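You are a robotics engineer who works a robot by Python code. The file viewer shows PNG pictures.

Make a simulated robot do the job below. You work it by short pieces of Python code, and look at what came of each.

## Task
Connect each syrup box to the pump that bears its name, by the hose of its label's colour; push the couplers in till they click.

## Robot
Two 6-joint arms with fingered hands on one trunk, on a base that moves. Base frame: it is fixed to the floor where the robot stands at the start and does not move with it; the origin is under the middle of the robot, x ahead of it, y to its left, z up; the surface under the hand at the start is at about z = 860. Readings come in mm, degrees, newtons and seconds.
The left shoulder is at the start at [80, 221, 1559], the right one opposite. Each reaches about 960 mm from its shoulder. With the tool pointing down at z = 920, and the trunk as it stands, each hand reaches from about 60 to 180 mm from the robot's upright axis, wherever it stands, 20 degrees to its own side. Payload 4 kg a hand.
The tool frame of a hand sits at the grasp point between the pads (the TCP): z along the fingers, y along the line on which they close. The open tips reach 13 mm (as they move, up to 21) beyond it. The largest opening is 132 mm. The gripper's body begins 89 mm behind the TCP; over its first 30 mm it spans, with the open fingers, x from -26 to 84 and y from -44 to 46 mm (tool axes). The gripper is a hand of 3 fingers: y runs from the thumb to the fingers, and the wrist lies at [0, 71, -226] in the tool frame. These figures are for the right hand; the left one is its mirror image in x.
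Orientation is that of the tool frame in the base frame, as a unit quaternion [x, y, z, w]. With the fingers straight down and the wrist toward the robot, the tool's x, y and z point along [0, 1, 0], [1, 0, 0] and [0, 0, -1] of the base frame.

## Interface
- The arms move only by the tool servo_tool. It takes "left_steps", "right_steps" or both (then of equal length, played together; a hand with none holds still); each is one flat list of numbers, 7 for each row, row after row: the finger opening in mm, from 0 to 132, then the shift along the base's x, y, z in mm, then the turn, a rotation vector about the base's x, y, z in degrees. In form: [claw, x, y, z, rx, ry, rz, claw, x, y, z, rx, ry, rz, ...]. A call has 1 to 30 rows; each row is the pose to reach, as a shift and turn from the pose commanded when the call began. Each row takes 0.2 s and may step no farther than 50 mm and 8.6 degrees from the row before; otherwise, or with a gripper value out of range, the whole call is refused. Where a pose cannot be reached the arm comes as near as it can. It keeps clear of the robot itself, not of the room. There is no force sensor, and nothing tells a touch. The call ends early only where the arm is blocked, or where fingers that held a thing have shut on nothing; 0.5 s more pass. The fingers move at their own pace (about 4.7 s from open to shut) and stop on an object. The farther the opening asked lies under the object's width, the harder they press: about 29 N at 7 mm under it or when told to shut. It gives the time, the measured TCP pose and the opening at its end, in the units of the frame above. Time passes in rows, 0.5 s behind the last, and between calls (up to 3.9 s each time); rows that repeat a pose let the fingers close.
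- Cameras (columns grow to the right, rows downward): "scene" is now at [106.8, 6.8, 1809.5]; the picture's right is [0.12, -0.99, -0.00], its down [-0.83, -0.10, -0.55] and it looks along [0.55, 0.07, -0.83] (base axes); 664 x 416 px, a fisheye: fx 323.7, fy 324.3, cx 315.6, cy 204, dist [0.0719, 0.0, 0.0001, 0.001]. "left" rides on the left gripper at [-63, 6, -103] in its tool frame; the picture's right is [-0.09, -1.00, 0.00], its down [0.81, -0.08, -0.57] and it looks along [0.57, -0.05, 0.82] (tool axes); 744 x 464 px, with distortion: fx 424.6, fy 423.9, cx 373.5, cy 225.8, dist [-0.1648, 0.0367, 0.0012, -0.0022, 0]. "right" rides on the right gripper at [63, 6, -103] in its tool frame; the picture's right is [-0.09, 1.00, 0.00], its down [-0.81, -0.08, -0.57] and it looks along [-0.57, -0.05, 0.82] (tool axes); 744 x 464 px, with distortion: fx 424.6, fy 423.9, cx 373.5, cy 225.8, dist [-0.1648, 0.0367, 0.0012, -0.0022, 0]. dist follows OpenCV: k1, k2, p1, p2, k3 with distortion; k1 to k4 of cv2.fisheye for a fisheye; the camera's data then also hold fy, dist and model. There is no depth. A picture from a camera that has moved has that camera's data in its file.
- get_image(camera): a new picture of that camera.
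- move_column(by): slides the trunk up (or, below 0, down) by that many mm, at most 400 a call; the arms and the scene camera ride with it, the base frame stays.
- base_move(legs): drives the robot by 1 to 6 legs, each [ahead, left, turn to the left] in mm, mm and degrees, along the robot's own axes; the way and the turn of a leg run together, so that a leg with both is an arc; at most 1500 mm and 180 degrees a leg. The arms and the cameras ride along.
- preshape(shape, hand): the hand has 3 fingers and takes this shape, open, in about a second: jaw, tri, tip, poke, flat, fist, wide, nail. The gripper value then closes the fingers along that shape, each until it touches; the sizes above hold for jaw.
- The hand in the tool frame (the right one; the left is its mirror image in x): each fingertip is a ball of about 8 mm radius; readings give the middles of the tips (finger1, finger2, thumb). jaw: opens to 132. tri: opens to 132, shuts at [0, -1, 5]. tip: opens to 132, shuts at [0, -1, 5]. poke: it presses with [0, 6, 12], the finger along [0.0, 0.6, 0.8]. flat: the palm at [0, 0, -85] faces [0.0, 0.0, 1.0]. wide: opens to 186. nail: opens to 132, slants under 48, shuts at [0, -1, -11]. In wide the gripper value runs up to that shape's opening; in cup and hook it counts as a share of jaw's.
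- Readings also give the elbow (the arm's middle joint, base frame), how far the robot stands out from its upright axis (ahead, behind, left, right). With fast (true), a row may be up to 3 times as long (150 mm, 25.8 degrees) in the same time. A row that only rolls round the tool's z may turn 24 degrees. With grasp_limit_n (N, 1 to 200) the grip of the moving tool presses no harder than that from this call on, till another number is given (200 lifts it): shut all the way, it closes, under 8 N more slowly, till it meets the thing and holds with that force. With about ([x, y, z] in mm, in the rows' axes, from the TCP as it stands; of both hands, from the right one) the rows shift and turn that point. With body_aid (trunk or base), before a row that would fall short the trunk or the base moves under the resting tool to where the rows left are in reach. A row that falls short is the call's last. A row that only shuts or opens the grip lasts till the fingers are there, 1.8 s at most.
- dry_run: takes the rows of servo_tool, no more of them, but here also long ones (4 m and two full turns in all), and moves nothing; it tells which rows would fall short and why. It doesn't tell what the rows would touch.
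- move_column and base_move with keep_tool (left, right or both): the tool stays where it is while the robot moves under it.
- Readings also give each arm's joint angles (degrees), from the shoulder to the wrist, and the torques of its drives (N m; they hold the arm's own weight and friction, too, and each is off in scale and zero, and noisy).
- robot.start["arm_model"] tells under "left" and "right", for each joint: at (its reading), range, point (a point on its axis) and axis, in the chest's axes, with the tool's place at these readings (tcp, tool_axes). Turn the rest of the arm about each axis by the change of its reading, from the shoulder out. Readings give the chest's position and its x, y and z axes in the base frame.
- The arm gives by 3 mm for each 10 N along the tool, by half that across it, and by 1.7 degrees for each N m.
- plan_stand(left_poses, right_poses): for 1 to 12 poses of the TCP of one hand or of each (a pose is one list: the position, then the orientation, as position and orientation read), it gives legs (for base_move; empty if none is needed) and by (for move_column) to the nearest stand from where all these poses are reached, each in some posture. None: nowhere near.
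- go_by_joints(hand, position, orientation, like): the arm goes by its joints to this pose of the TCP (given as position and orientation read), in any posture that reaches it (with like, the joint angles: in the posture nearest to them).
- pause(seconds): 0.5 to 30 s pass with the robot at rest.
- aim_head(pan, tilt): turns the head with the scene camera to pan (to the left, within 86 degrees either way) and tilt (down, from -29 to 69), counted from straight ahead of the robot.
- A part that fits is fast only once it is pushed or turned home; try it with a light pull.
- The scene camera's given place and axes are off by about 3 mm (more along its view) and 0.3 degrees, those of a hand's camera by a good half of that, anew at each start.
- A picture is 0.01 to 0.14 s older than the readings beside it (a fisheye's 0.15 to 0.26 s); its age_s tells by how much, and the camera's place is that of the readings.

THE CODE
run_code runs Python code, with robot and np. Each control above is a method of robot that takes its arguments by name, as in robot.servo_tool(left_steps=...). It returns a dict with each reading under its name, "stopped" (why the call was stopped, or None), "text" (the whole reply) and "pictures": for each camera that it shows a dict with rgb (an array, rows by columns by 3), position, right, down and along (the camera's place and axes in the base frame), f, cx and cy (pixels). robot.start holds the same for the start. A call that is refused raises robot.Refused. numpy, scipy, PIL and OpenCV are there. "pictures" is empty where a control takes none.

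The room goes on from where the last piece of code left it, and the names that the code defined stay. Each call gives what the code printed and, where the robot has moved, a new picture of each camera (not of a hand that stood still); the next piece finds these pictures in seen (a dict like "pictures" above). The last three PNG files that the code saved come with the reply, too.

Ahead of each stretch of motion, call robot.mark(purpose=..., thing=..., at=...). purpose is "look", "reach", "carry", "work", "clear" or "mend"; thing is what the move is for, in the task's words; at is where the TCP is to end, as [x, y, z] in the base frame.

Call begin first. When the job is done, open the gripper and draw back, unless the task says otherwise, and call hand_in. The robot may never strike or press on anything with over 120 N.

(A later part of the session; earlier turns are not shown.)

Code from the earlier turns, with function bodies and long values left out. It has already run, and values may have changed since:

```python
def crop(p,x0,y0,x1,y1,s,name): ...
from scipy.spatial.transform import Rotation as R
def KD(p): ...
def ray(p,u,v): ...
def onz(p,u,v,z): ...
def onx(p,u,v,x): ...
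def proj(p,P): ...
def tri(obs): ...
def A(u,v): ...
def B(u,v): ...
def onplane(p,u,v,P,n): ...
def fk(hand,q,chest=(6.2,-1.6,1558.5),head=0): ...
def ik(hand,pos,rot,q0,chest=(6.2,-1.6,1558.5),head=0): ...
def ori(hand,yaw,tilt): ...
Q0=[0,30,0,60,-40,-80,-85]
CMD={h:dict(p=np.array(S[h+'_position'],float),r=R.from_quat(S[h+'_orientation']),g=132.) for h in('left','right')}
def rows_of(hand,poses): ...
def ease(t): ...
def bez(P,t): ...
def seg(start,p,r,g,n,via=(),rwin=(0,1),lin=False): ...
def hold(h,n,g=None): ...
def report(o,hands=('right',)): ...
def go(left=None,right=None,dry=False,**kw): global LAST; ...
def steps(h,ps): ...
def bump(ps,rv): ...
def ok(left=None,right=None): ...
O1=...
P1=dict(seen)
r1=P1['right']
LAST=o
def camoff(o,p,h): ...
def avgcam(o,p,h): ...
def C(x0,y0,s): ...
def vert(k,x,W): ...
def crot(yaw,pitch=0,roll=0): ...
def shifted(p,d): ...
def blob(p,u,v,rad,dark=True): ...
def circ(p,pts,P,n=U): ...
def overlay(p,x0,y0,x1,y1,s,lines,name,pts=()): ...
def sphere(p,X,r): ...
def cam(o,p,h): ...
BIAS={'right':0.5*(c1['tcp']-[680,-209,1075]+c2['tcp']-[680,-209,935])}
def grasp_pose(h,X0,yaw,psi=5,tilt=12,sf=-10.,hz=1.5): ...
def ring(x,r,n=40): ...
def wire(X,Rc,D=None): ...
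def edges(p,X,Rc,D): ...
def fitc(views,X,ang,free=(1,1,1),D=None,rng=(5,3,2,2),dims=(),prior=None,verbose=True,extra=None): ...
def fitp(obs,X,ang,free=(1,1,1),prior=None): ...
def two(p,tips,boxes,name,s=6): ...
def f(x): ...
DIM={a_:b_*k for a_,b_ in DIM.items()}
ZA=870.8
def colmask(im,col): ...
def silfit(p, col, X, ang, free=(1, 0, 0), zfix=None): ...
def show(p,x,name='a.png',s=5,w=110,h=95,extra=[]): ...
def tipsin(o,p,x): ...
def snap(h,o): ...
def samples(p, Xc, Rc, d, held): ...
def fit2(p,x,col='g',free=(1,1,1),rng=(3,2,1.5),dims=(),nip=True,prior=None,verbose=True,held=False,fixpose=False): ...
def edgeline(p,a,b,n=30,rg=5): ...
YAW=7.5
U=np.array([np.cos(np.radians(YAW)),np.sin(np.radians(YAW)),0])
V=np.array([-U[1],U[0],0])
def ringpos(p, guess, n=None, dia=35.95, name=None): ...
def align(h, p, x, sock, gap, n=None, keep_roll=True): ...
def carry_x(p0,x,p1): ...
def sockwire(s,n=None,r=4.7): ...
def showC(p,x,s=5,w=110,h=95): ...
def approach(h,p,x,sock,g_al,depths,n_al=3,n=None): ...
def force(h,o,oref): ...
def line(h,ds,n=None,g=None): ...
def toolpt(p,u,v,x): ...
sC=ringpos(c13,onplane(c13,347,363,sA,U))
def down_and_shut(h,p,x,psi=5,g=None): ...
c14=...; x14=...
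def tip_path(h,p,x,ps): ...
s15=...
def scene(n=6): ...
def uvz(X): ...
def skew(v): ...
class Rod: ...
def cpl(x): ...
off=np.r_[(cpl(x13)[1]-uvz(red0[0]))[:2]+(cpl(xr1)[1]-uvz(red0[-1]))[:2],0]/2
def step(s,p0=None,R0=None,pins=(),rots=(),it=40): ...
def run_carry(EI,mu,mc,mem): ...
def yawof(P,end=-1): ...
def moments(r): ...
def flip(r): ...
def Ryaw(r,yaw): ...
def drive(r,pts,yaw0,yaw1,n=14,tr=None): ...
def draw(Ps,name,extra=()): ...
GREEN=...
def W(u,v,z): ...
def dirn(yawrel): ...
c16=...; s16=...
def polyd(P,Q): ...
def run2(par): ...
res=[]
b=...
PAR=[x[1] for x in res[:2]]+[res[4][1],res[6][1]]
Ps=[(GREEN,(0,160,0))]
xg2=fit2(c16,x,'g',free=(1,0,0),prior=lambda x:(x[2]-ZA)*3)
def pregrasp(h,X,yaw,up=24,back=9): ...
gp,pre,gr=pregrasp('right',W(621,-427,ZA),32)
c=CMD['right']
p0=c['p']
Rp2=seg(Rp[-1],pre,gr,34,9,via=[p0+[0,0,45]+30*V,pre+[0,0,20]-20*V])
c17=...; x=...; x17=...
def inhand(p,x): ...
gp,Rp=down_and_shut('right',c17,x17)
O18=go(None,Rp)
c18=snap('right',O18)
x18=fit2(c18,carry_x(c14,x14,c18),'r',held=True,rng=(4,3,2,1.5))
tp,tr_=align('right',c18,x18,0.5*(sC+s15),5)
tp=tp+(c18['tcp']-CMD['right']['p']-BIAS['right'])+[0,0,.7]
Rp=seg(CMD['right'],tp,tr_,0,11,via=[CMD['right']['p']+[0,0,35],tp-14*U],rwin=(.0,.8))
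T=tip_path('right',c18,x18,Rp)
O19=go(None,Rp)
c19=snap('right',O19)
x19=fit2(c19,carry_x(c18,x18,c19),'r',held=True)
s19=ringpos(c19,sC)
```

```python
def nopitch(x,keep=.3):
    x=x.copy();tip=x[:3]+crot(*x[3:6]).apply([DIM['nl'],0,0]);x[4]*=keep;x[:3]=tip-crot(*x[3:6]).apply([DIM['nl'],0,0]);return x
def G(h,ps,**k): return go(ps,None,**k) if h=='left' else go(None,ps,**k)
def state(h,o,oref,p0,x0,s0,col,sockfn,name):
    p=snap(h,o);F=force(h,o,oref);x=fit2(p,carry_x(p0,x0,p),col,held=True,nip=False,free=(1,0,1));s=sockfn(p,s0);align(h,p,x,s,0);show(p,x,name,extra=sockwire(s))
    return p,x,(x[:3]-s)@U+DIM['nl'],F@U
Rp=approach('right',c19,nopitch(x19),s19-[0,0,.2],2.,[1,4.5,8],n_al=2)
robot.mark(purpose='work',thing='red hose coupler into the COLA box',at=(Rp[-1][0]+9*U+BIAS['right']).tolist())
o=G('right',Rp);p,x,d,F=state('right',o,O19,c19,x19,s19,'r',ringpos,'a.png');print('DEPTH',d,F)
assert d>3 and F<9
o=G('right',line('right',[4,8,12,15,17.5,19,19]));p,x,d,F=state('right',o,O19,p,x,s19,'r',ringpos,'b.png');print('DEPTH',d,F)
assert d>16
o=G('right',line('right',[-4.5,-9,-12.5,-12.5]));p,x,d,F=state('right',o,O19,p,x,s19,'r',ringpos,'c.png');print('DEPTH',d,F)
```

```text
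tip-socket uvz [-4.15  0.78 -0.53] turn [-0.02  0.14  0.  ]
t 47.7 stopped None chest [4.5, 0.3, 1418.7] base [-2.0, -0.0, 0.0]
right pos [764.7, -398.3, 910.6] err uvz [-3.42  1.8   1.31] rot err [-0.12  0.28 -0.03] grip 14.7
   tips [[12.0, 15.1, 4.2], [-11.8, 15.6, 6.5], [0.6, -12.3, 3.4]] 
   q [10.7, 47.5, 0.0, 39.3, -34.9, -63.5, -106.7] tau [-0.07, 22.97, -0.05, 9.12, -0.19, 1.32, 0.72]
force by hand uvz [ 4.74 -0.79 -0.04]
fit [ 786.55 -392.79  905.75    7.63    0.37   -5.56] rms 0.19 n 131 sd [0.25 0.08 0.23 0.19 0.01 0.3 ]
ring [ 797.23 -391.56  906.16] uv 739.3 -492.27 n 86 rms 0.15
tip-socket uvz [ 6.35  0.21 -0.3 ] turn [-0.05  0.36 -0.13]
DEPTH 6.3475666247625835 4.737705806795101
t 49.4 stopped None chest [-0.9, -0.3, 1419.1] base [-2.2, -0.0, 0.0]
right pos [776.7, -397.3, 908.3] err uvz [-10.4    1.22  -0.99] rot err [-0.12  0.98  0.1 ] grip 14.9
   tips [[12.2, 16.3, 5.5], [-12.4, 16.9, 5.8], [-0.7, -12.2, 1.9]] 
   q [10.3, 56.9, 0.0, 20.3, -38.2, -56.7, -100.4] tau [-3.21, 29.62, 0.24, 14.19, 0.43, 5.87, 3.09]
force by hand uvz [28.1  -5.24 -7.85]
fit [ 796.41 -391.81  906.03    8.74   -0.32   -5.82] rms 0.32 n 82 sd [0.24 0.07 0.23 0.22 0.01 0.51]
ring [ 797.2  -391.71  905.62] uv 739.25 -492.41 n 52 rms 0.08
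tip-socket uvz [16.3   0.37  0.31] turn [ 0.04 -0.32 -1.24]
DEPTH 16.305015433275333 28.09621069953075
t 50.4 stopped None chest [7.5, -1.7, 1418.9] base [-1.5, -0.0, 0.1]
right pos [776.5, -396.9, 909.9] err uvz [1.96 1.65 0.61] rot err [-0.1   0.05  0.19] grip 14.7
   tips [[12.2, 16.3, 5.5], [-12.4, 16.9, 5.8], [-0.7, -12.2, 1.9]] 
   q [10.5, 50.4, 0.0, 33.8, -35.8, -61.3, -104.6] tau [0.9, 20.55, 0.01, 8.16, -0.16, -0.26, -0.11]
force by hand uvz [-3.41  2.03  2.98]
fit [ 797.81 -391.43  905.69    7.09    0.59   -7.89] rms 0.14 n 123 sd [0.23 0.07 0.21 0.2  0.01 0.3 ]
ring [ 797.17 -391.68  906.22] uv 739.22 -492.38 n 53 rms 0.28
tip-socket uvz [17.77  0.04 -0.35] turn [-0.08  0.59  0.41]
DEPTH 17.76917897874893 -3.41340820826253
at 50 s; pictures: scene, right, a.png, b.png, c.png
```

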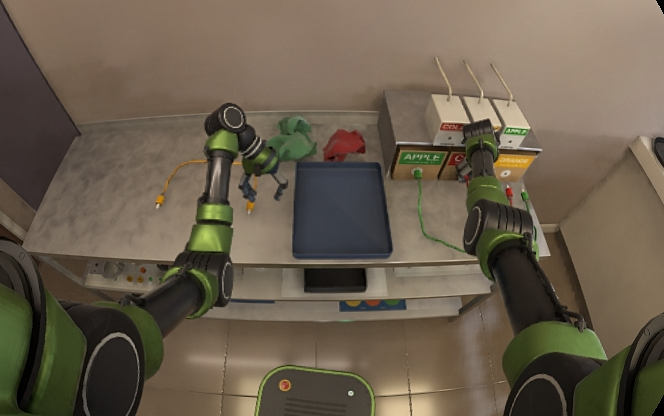

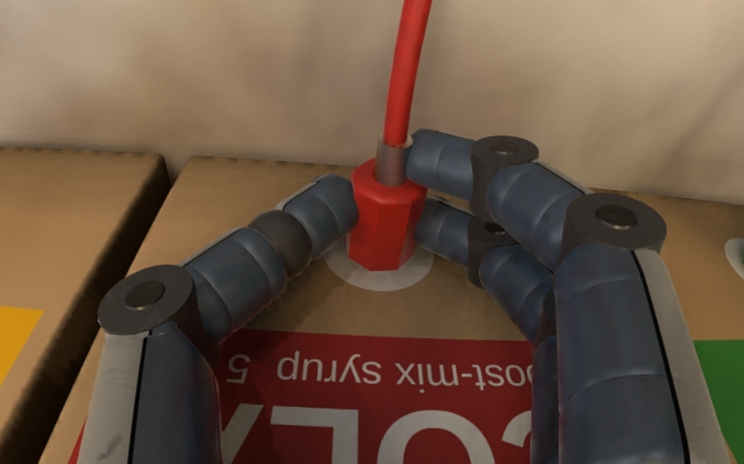

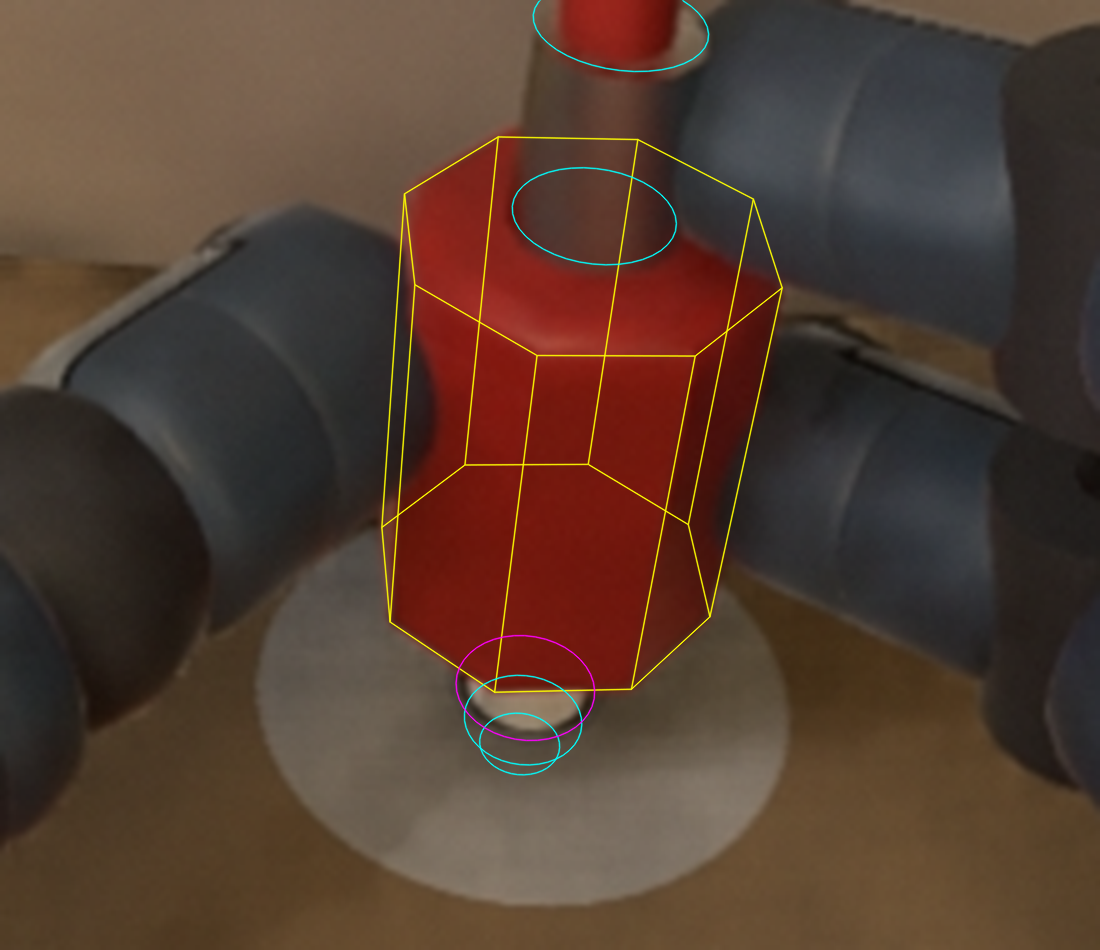

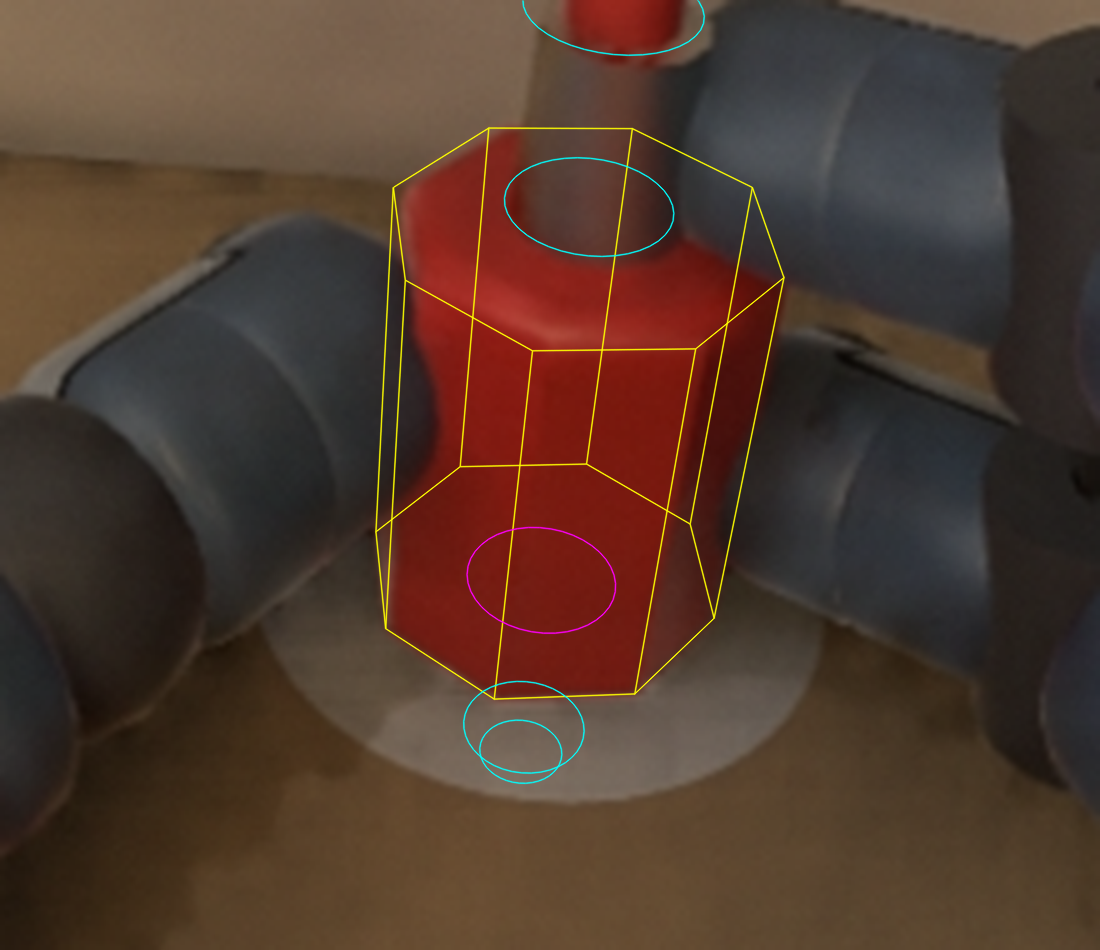

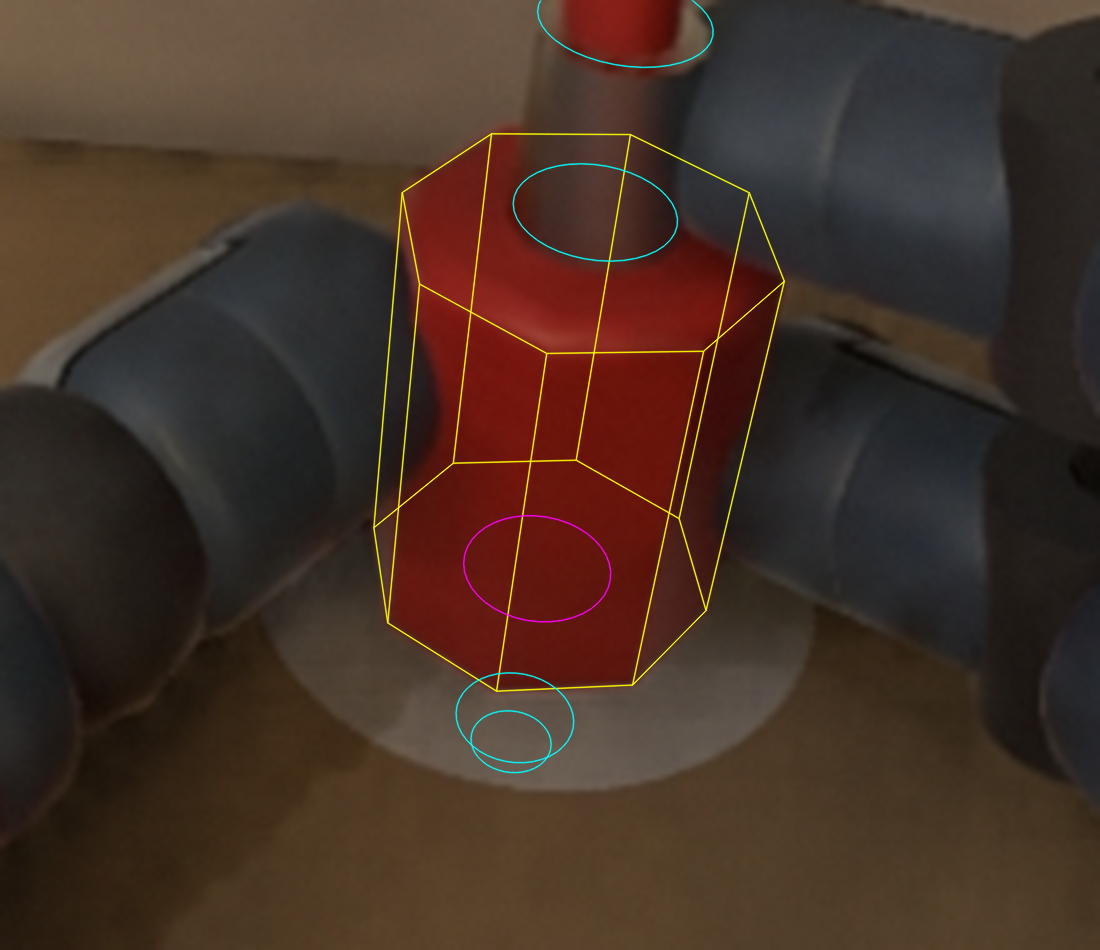

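```python
o=G('right',line('right',[-2.2]));p,x,d,F=state('right',o,O19,p,x,s19,'r',ringpos,'c.png');print('DEPTH',d,F)
s_=scene();crop(s_,470,160,560,250,10,'a.png')
```

```text
t 51.0 stopped None chest [7.1, -0.9, 1418.6] base [-1.8, -0.0, 0.0]
right pos [776.1, -396.7, 910.1] err uvz [3.79 1.9  0.81] rot err [-0.06 -0.17  0.19] grip 14.4
   tips [[12.2, 15.6, 5.0], [-13.0, 15.7, 6.4], [-0.3, -12.6, 1.5]] 
   q [10.5, 49.5, 0.0, 35.7, -35.5, -61.8, -105.1] tau [2.26, 17.89, 0.06, 6.43, -0.44, -1.9, -0.95]
force by hand uvz [-11.71   3.48   4.86]
fit [ 797.28 -391.59  905.39    6.87    0.82   -8.03] rms 0.18 n 134 sd [0.25 0.07 0.22 0.2  0.01 0.3 ]
ring [ 796.32 -391.92  906.06] uv 738.36 -492.51 n 53 rms 0.24
tip-socket uvz [18.09  0.02 -0.43] turn [-0.11  0.81  0.63]
DEPTH 18.095038776771077 -11.711970377451394
at 51 s; pictures: scene, c.png, a.png
```

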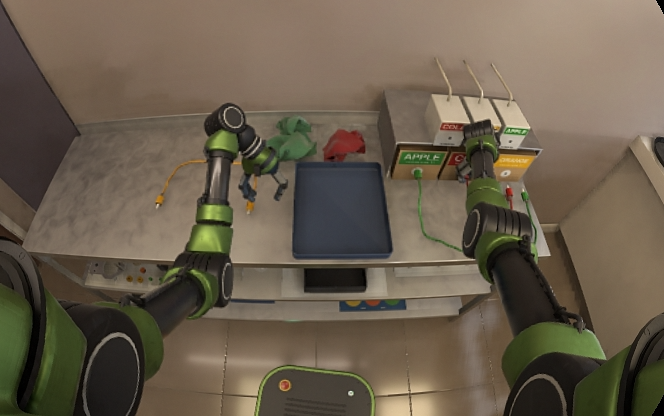

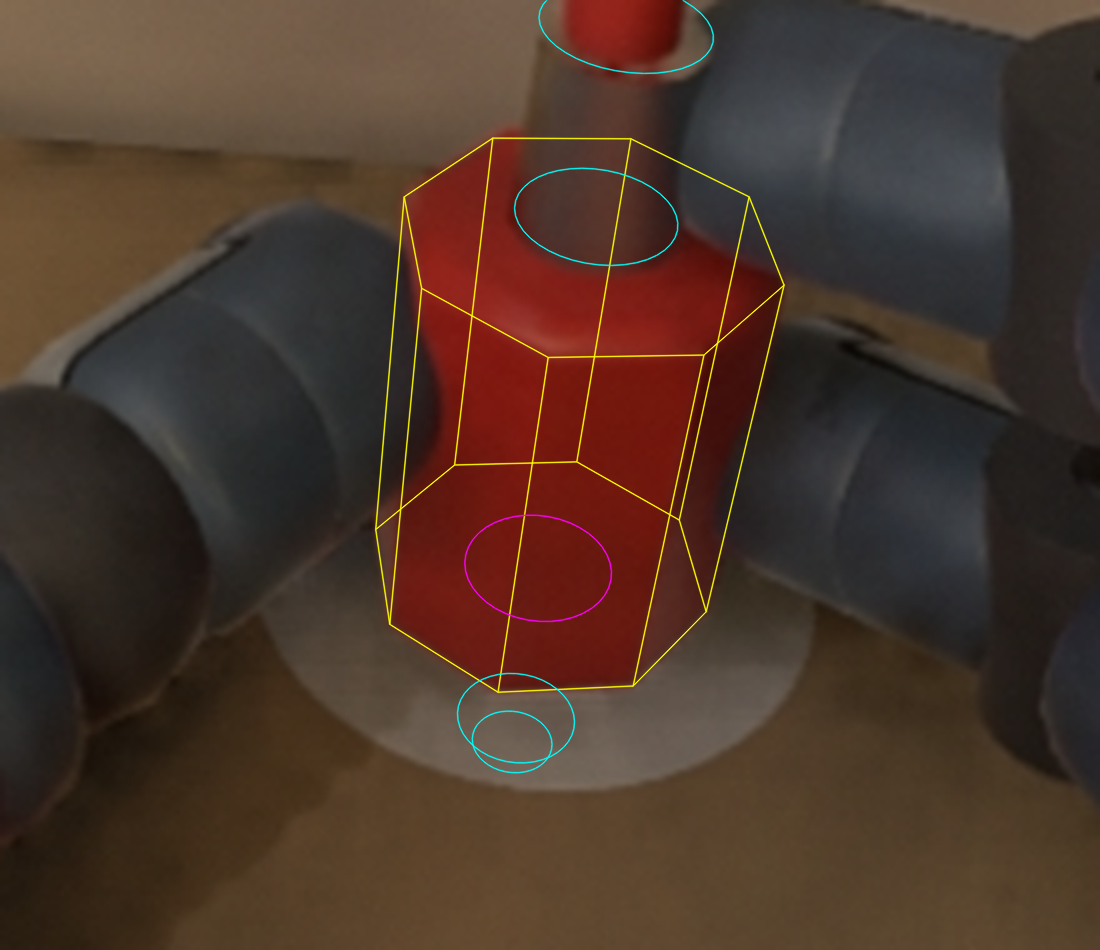

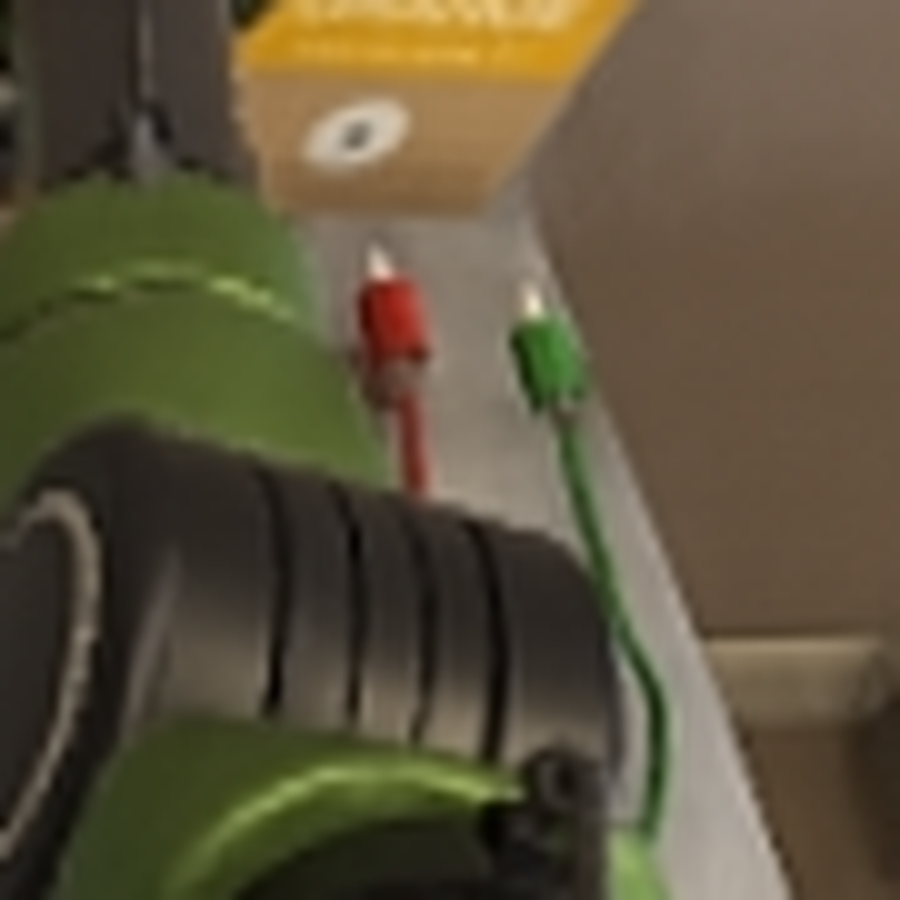

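```python
a=C(470,160,10)
Q=uvz([onz(s_,*a(*uv),871) for uv in[(376,245),(385,290),(404,395),(418,490),(530,285),(540,328),(567,420)]])+off;print(Q)
print('cabinet foot',[onz(s_,*uv,0).round() for uv in[(553,238),(570,290),(590,345)]],[onz(P1['scene'],*uv,0).round() for uv in[(548,240),(580,340)]])
print('cab top',tri([(P1['scene'],622,154),(s_,629,139)]))
print('base front',onz(s_,316,366,300),tri([(P1['scene'],288,386),(s_,285,385)]))
print('table right edge',uvz(onz(s_,*a(620,470),861)),uvz(onz(s_,*a(780,880),861)))
Xr=W(Q[1,0],Q[1,1],ZA);yr=YAW+np.degrees(np.arctan2(*(Q[0]-Q[2])[[1,0]]));print(yr)
gp,pre,gr=pregrasp('right',Xr,yr)
for d_ in(0,100,165):
    ch=np.array([5,0,1418.6])-d_*V
    print(d_,ik('right',gp,gr,Q0,ch),ik('right',W(728,-397,1060),ori('right',18,8),Q0,ch),ik('right',W(640,-450,1080),ori('right',18,8),Q0,ch))
```

```text
[[ 717.7  -669.36  871.  ]
 [ 698.71 -665.64  871.  ]
 [ 655.84 -656.74  871.  ]
 [ 618.7  -648.12  871.  ]
 [ 701.12 -727.58  871.  ]
 [ 682.98 -724.16  871.  ]
 [ 645.25 -719.68  871.  ]]
cabinet foot [array([ 1125., -1470.,     0.]), array([  758., -1509.,     0.]), array([  407., -1590.,     0.])] [array([ 1192., -1546.,     0.]), array([  469., -1646.,    -0.])]
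cab top (array([ 1728.89, -2134.3 ,   471.81]), [19.43, 19.43])
base front [238.56  22.96 300.  ] (array([146.  , 129.88, 359.18]), [0.75, 0.75])
table right edge [ 625.76 -740.78  861.  ] [ 471.29 -742.82  861.  ]
-4.028912958218282
in coupler frame: front [-11.    18.46   0.68] thumb [-19.84 -18.46   0.  ] rear [-34.68  16.38  -2.66]
0 (array([ 23.53,  58.9 ,   0.  ,  12.1 , -43.43, -50.03, -88.75]), 44.06790148237706) (array([   1.93,   49.14,    0.  ,   60.87,  -34.64,  -87.68, -112.61]), 1.8702529004106041e-13) (array([   8.67,   38.22,    0.  ,   85.05,  -31.94,  -95.46, -124.92]), 2.8830975400237677e-13)
100 (array([ 15.82,  58.07,   0.  ,  12.1 , -43.72, -57.33, -83.59]), 8.66563510551233) (array([  -7.02,   47.48,    0.  ,   64.05,  -37.75,  -93.85, -106.75]), 2.642576062982615e-13) (array([  -1.41,   35.53,    0.  ,   90.  ,  -36.78, -102.02, -119.27]), 3.598831702384879e-13)
165 (array([ 10.36,  48.18,   0.  ,  31.48, -40.85, -68.69, -86.77]), 3.810711139710506e-13) (array([ -12.88,   48.  ,    0.  ,   63.05,  -39.45,  -96.88, -102.17]), 4.861054136694452e-13) (array([  -8.2 ,   35.12,    0.  ,   90.75,  -39.73, -105.7 , -115.02]), 7.057005750151268e-13)
at 51 s; pictures: none, as the robot has not moved
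```

```python
def base_to(d,turn=0,**kw):
    global LAST
    b0=np.array(LAST['robot x, y, heading']);dl=R.from_euler('z',-b0[2],degrees=True).apply(d)
    o=robot.base_move(legs=[[float(dl[0]),float(dl[1]),turn]],**kw);LAST=o;b1=np.array(o['robot x, y, heading'])
    dR=R.from_euler('z',b1[2]-b0[2],degrees=True)
    for h in CMD:
        CMD[h]['p']=np.r_[b1[:2],0]+dR.apply(CMD[h]['p']-np.r_[b0[:2],0]);CMD[h]['r']=dR*CMD[h]['r']
    report(o,('left','right'));return o
c=CMD['right'];p0=c['p']+3.5*U
Rp=[(p0,c['r'],34)]*2+[(p0-4*U+[0,0,8],c['r'],34),(p0-14*U+[0,0,22],c['r'],34)]
Rp+=seg(Rp[-1],p0-78*U+[0,0,30],gr,34,5)
assert ok(None,Rp)
robot.mark(purpose='clear',thing='red hose coupler',at=Rp[-1][0].tolist())
O20=go(None,Rp);c20=snap('right',O20)
robot.mark(purpose='reach',thing='other red hose coupler',at=gp.tolist())
O21=base_to(25*U-165*V);c21=snap('right',O21)
s=ringpos(c20,sC);x=fit2(c20,np.r_[s,7.5,0,-8],'r',nip=False,held=True);align('right',c20,x,s,0);show(c20,x,'b.png')
```

```text
R (np.float64(17.20465053408522), np.float64(4.50457685931461))
t 53.5 stopped None chest [5.9, 0.1, 1418.1] base [-1.9, -0.0, 0.0]
right pos [696.7, -406.5, 940.9] err uvz [-1.71  2.55  1.61] rot err [0.04 0.09 0.07] grip 33.7
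   tips [[12.1, 25.0, 4.5], [-11.2, 25.1, 5.1], [-0.3, -26.1, 4.4]] 
   q [11.3, 35.5, 0.0, 66.0, -37.3, -85.0, -101.6] tau [0.85, 18.39, -0.03, 7.85, -0.33, 0.09, 0.23]
t 55.5 stopped None chest [51.2, -163.0, 1417.6] base [43.6, -162.0, -0.2]
left pos [633.6, 37.9, 963.5] err uvz [-2.32  2.29  3.5 ] rot err [ 0.08  0.1  -0.24] grip 49.0
   tips [[-11.5, 31.1, 4.4], [12.3, 31.3, 5.2], [-0.1, -35.0, 4.2]] 
   q [5.6, 27.5, 0.0, 82.9, 44.2, -113.9, 109.2] tau [0.68, 15.88, 1.4, 7.49, 0.35, -0.18, 0.35]
right pos [741.5, -571.0, 939.6] err uvz [-1.    2.39  0.31] rot err [ 0.18 -0.02 -0.07] grip 33.7
   tips [[12.1, 25.0, 4.5], [-11.2, 25.1, 5.1], [-0.3, -26.1, 4.4]] 
   q [11.3, 35.6, 0.0, 65.9, -37.4, -85.1, -101.4] tau [1.28, 17.63, 0.1, 8.39, -0.19, 0.12, 0.09]
ring [ 796.61 -391.48  906.74] uv 738.69 -492.11 n 93 rms 0.11
fit [ 797.44 -391.32  906.18    7.03    0.35   -6.87] rms 0.07 n 85 sd [0.53 0.07 0.33 0.23 0.4  0.53]
tip-socket uvz [17.95 -0.1  -0.45] turn [-0.05  0.35  0.47]
at 55 s; pictures: scene, right, left, b.png
```

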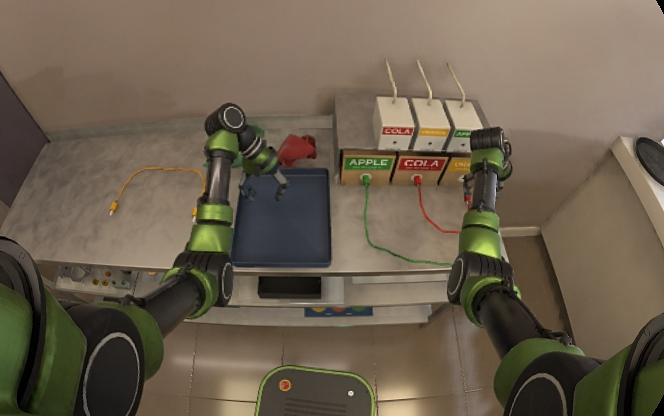

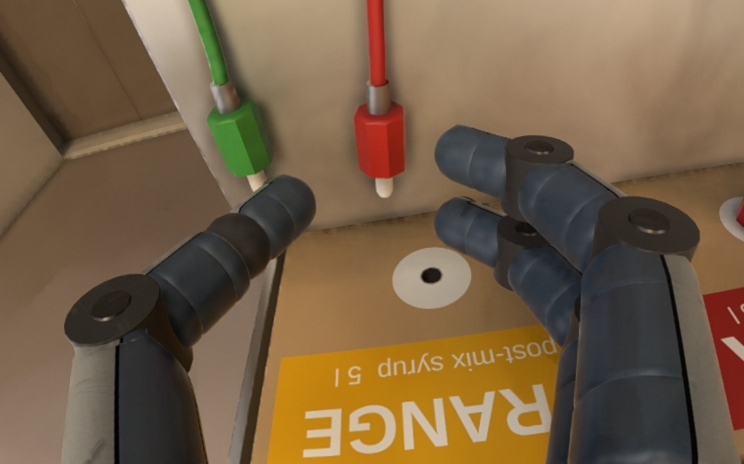

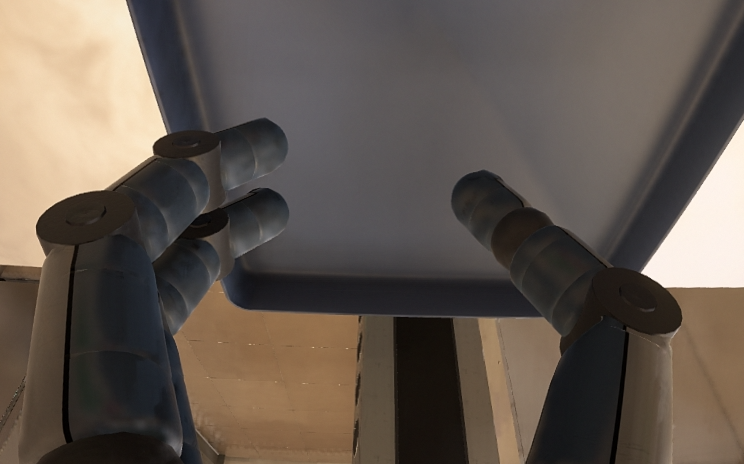

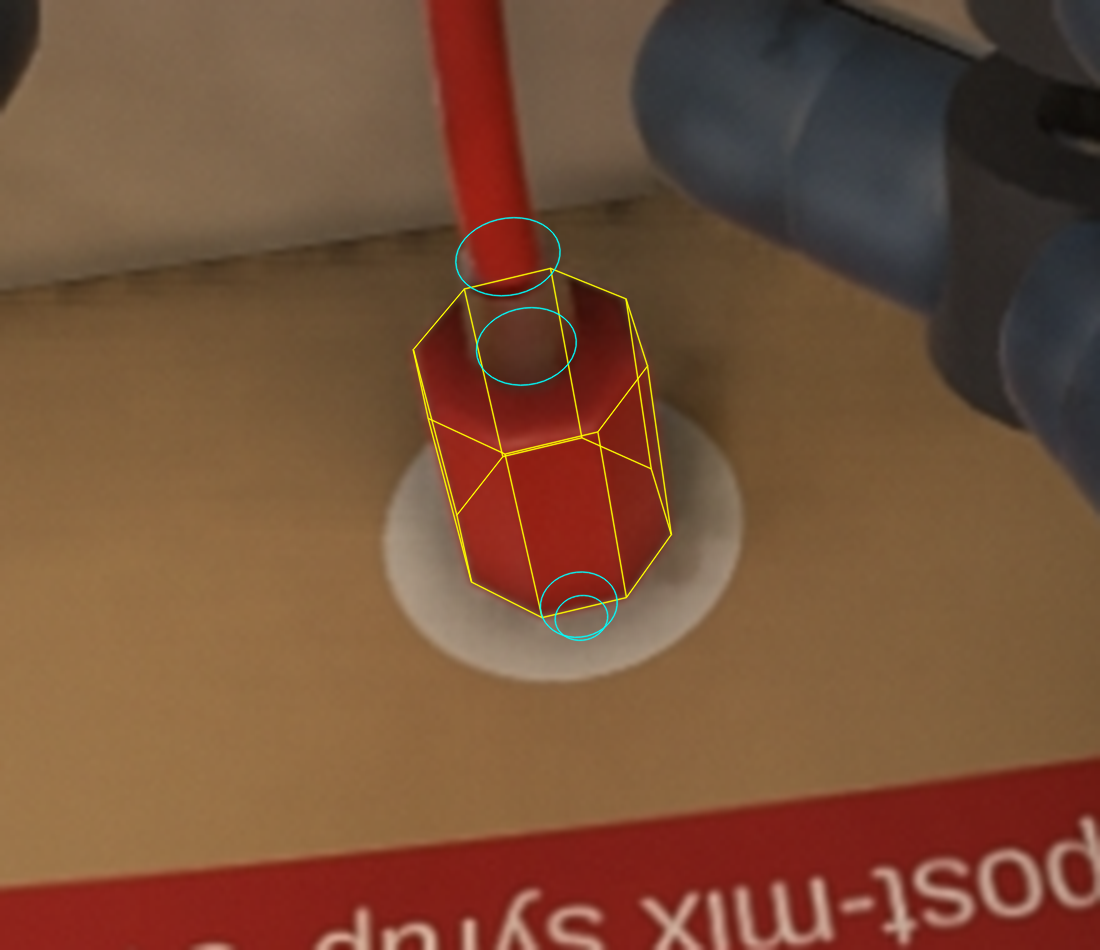

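```python
sO=ringpos(c21,onplane(c21,432,276,sC,U))
x=silfit(c21,'r',Xr,[yr,0,0],zfix=ZA);x21=fit2(c21,x,'r');show(c21,x21,w=70,h=70,s=6);print(uvz(x21[:3]))
x=silfit(c21,'g',W(686,-723,ZA),[2,0,0],zfix=ZA);xg2=fit2(c21,x,'g',free=(1,0,0),nip=False);print(uvz(xg2[:3]));show(c21,xg2,'b.png',w=70,h=70,s=6)
c1=cam(O1,r1,'right')
print('pO',uvz(onplane(c1,41.5,320.8,sC,U)),'pC',uvz(onplane(c1,202,317,sC,U)))
s21=scene();crop(s21,360,85,490,200,8,'c.png')
for p_,uvs in((s21,[(394,142),(430,143)]),(s16,[(449,139),(480.5,140),(510,142)])):
    for uv in uvs: h=blob(p_,*uv,4)[0];print(h,uvz(onplane(p_,*h,sC,U)))
for uv in[(463,172),(505,173)]: h=blob(s16,*uv,2)[0];print(h,uvz(onplane(s16,*h,sC,U)))
```

```text
ring [ 816.12 -551.15  905.63] uv 737.2 -652.96 n 113 rms 0.12
fit [ 780.05 -569.9   867.26   -0.19    1.      6.18] rms 0.24 n 169 sd [0.36 0.03 0.46 0.1  0.23 0.35]
[ 698.99 -666.84  867.26]
fit [ 770.09 -629.16  870.9     3.11    0.      0.  ] rms 0.11 n 139 sd [0.28 0.17 0.4  0.21 0.01 0.01]
[ 681.38 -724.29  870.9 ]
pO [ 739.75 -491.25 1055.81] pC [ 739.75 -390.44 1056.81]
[394.32 142.05] [ 739.75 -394.5  1051.71]
[429.63 143.05] [ 739.75 -496.06 1050.21]
[449.05 137.5 ] [ 739.75 -393.39 1050.71]
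[480.33 139.1 ] [ 739.75 -494.95 1049.46]
[509.34 140.92] [ 739.75 -597.17 1048.09]
[462.83 171.7 ] [ 739.75 -494.49  898.23]
[504.96 172.9 ] [ 739.75 -658.43  895.62]
at 55 s; pictures: a.png, b.png, c.png
```

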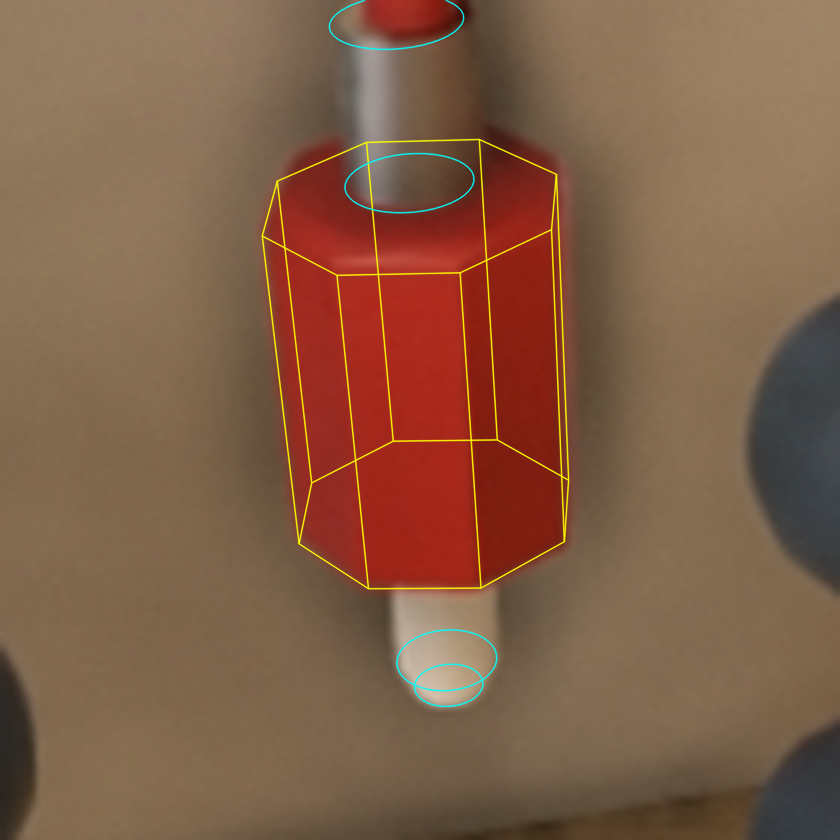

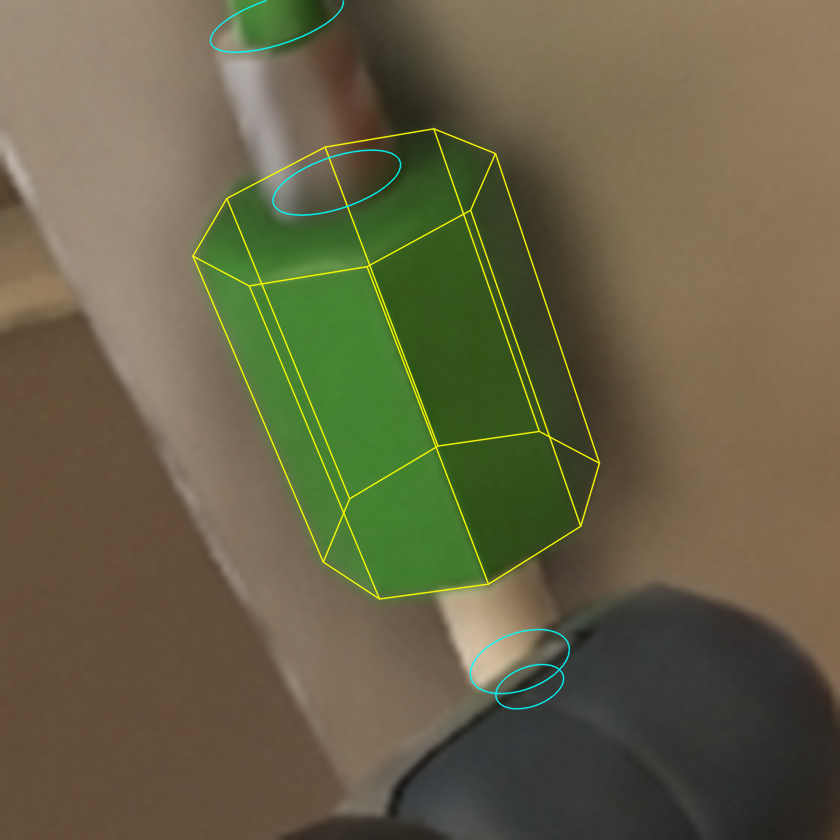

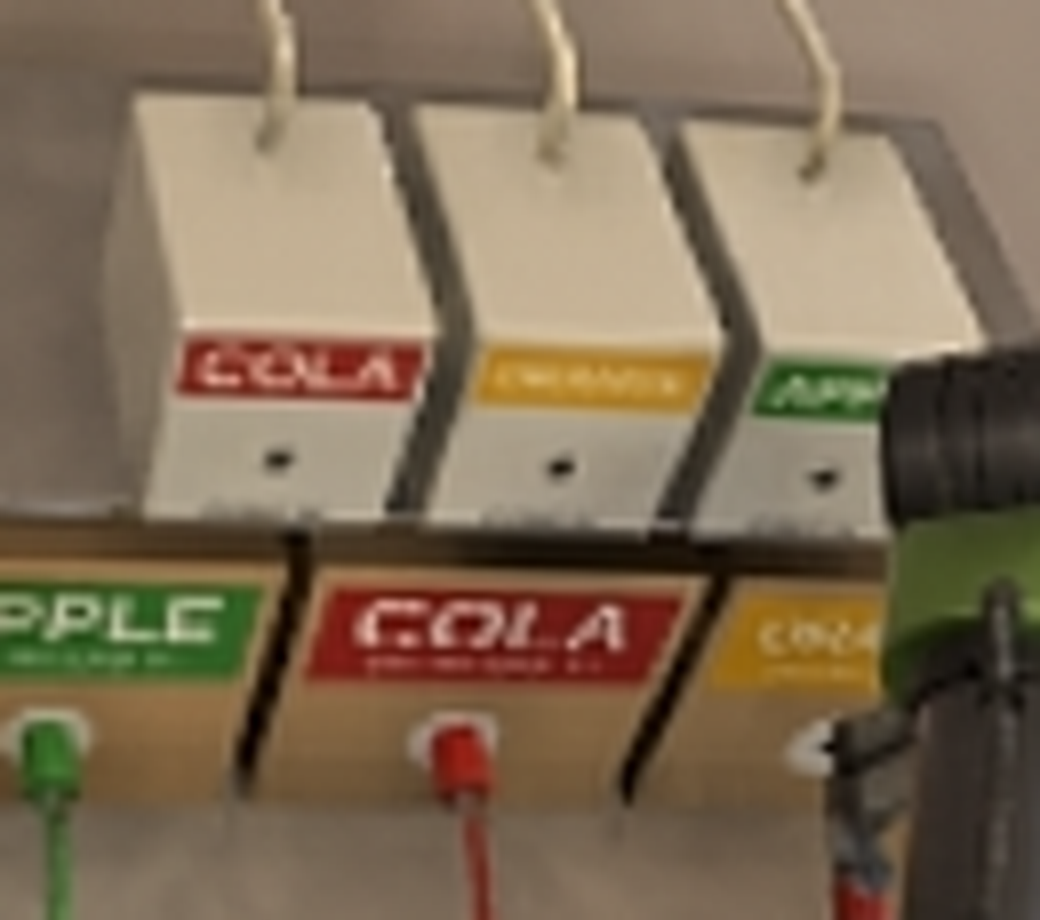

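```python
def bestflat(p,col,x,dy=(-4,-2,0,2,4)):
    import io,contextlib,re
    best=None
    for d in dy:
        xx=np.array(x[:6],float);cen=xx[:3]+crot(xx[3]).apply([-13,0,0]);xx[3]+=d;xx[4:]=0;xx[:3]=cen+crot(xx[3]).apply([13,0,0])
        b=io.StringIO()
        with contextlib.redirect_stdout(b): y=fit2(p,xx,col,free=(1,0,0),rng=(3,3,2,1.5))
        m=re.search(r'rms (\S+) n (\d+)',b.getvalue());sc_=float(m[1])-int(m[2])/500
        if best is None or sc_<best[0]: best=(sc_,y,b.getvalue())
    print(best[2]);return best[1]
x=silfit(c21,'r',Xr,[yr,0,0],zfix=ZA);x21=bestflat(c21,'r',x);x21=fit2(c21,x21,'r',rng=(1.5,1.5));show(c21,x21,'b.png',w=70,h=70,s=6)
assert abs(x21[2]-ZA)<1.5 and abs(x21[5])<3
gp,gr=grasp_pose('right',np.r_[x21[:2],.5*(x21[2]+ZA)],x21[3],psi=5,tilt=8,sf=-10.7,hz=-0.2)
b=0.65*(c21['tcp']-CMD['right']['p'])+0.35*BIAS['right'];print(b)
Rp=seg(CMD['right'],gp-b,gr,34,8,via=[gp-b+[0,0,35]])+[(gp-b,gr,0)]*2
assert ok(None,Rp)
robot.mark(purpose='reach',thing='other red hose coupler',at=gp.tolist())
O22=go(None,Rp);c22=snap('right',O22)
x22=fit2(c22,carry_x(c18,x18,c22),'r',held=True,rng=(4,3,2,1.5));tipsin(O22,c22,x22);show(c22,x22);print(inhand(c22,x22))
```

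```text
fit [ 778.78 -569.96  868.97    0.14    0.      0.  ] rms 0.31 n 98 sd [0.36 0.03 0.45 0.11 0.01 0.01]

fit [ 779.48 -569.84  868.01   -0.37    0.78    6.8 ] rms 0.21 n 162 sd [0.37 0.03 0.47 0.11 0.22 0.37]
Traceback (most recent call last):
  File "code51", line 13, in <module>
    assert abs(x21[2]-ZA)<1.5 and abs(x21[5])<3
           ^^^^^^^^^^^^^^^^^^^^^^^^^^^^^^^^^^^^
AssertionError
at 55 s; pictures: b.png
```

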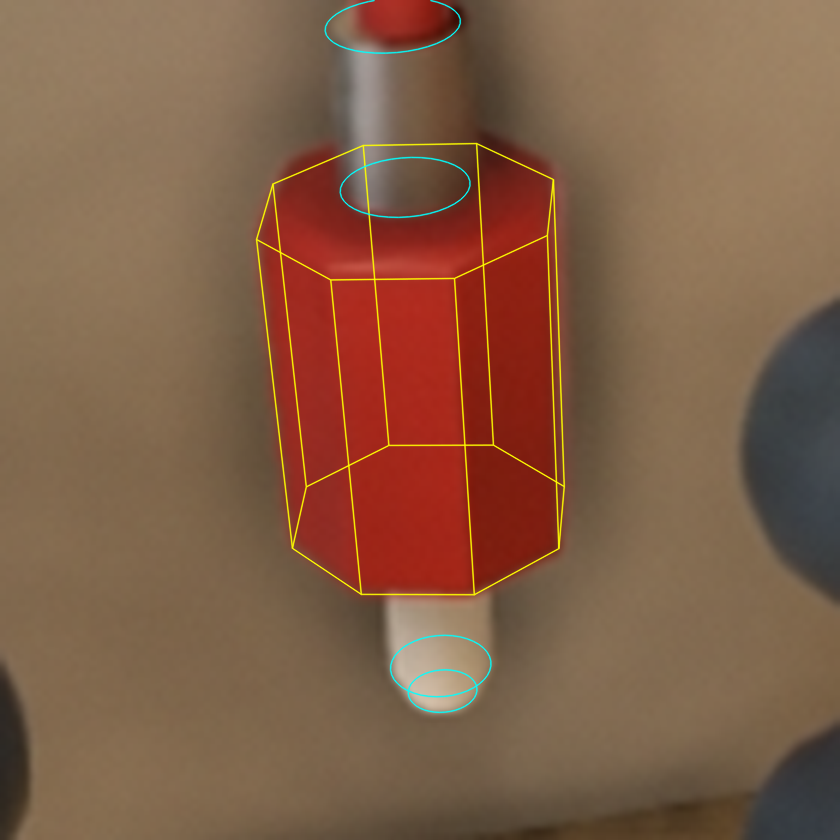

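```python
a=showC(c21,x21,6,70,70)
x=fitp([(c21,'f',3,a(291,548)),(c21,'f',2,a(361,598)),(c21,'f',1,a(475,598)),(c21,'f',0,a(562,552)),(c21,'r',2,a(338,277)),(c21,'r',1,a(459,277)),(c21,'r',0,a(562,228)),(c21,'r',3,a(268,230)),(c21,'r',7,a(560,168)),(c21,'r',4,a(280,170))],x21[:3],[-2,0,5])
x21=fit2(c21,x,'r',rng=(1.5,1.5,1.5));show(c21,x21,'b.png',w=70,h=70,s=7);crop(c21,340,70,420,205,7,'a.png')
```

```text
pts [ 776.81 -569.62  871.76   -1.4     0.14    6.85] 0.51
fit [ 777.66 -569.66  870.35   -0.82    0.16    8.92] rms 0.12 n 150 sd [0.37 0.03 0.48 0.12 0.21 0.41]
at 55 s; pictures: b.png, a.png
```

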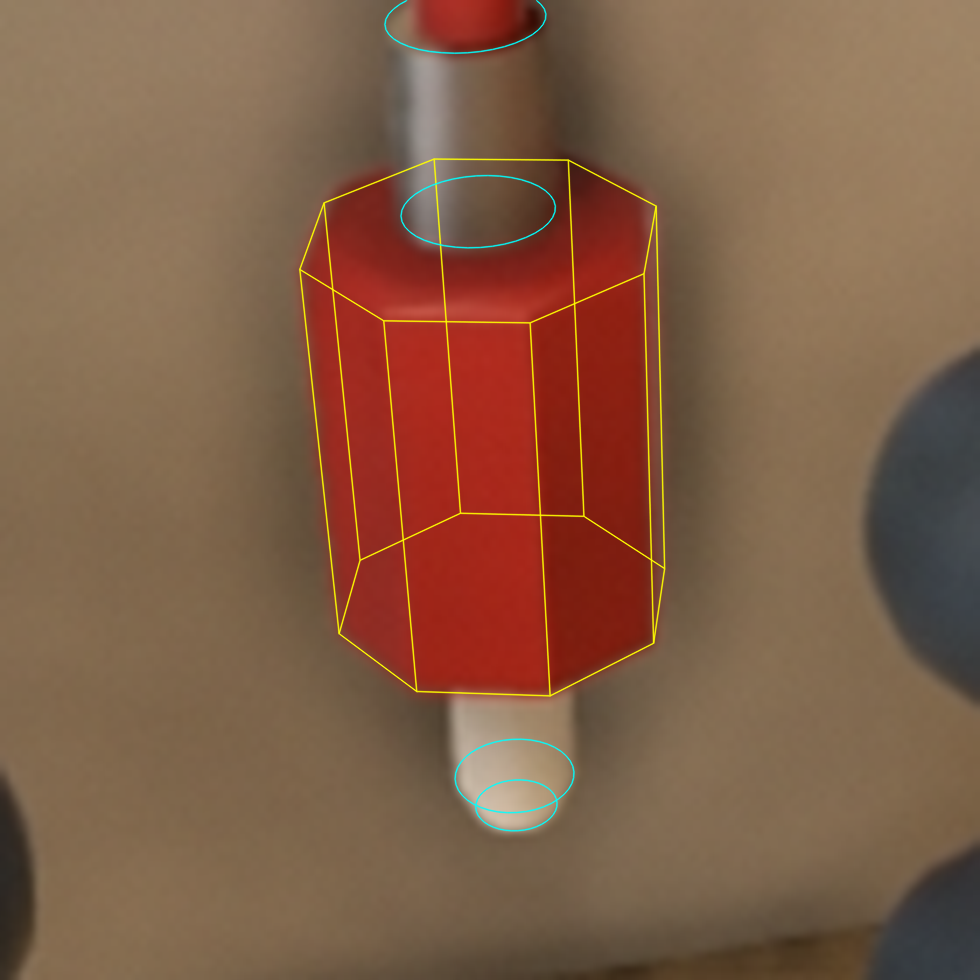

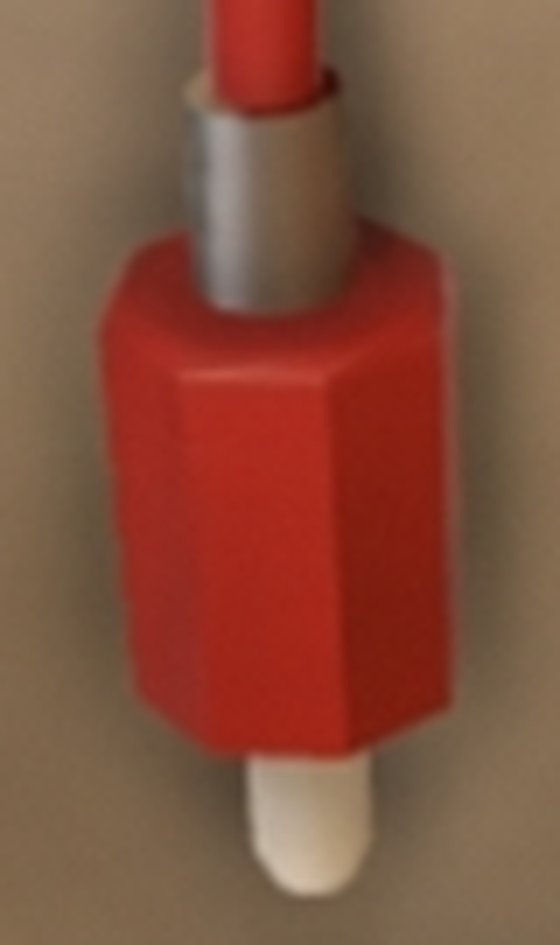

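```python
gp,gr=grasp_pose('right',np.array([777.2,-569.6,870.5]),-1.0,psi=5,tilt=8,sf=-10.7,hz=-0.2)
b=0.65*(c21['tcp']-CMD['right']['p'])+0.35*BIAS['right'];print(b)
Rp=seg(CMD['right'],gp-b,gr,34,8,via=[gp-b+[0,0,35]])+[(gp-b,gr,0)]*2
assert ok(None,Rp)
robot.mark(purpose='reach',thing='other red hose coupler',at=gp.tolist())
O22=go(None,Rp);c22=snap('right',O22)
x22=fit2(c22,carry_x(c18,x18,c22),'r',held=True,rng=(4,3,2,1.5));tipsin(O22,c22,x22);show(c22,x22);print(inhand(c22,x22))
```

```text
in coupler frame: front [-10.7   18.46   0.48] thumb [-19.54 -18.46  -0.2 ] rear [-34.38  16.38  -2.86]
[-0.8   2.05  1.  ]
R (np.float64(11.03241197942011), np.float64(0.5265902968969268))
t 59.5 stopped None chest [50.4, -160.1, 1418.4] base [43.5, -161.9, -0.2]
right pos [754.4, -567.6, 875.4] err uvz [-1.39  3.97  2.14] rot err [ 0.18  0.2  -0.08] grip 15.6
   tips [[12.1, 14.0, 3.5], [-11.9, 15.8, 5.1], [-0.4, -13.7, 3.6]] 
   q [11.2, 38.0, 0.0, 50.8, -38.0, -73.3, -96.2] tau [1.69, 18.7, 0.34, 7.52, -0.27, 0.19, 0.16]
fit [ 777.65 -567.19  871.01   -4.11   -0.89   -1.35] rms 0.15 n 154 sd [0.24 0.02 0.2  0.1  0.11 0.25]
  tip [-35.93  10.17  -1.33]
  tip [-12.45  15.29   0.71]
  tip [-19.81 -15.54   0.42]
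(array([-21.87,  -1.08,   7.32]), array([-8.03,  8.59]))
at 60 s; pictures: scene, right, a.png
```

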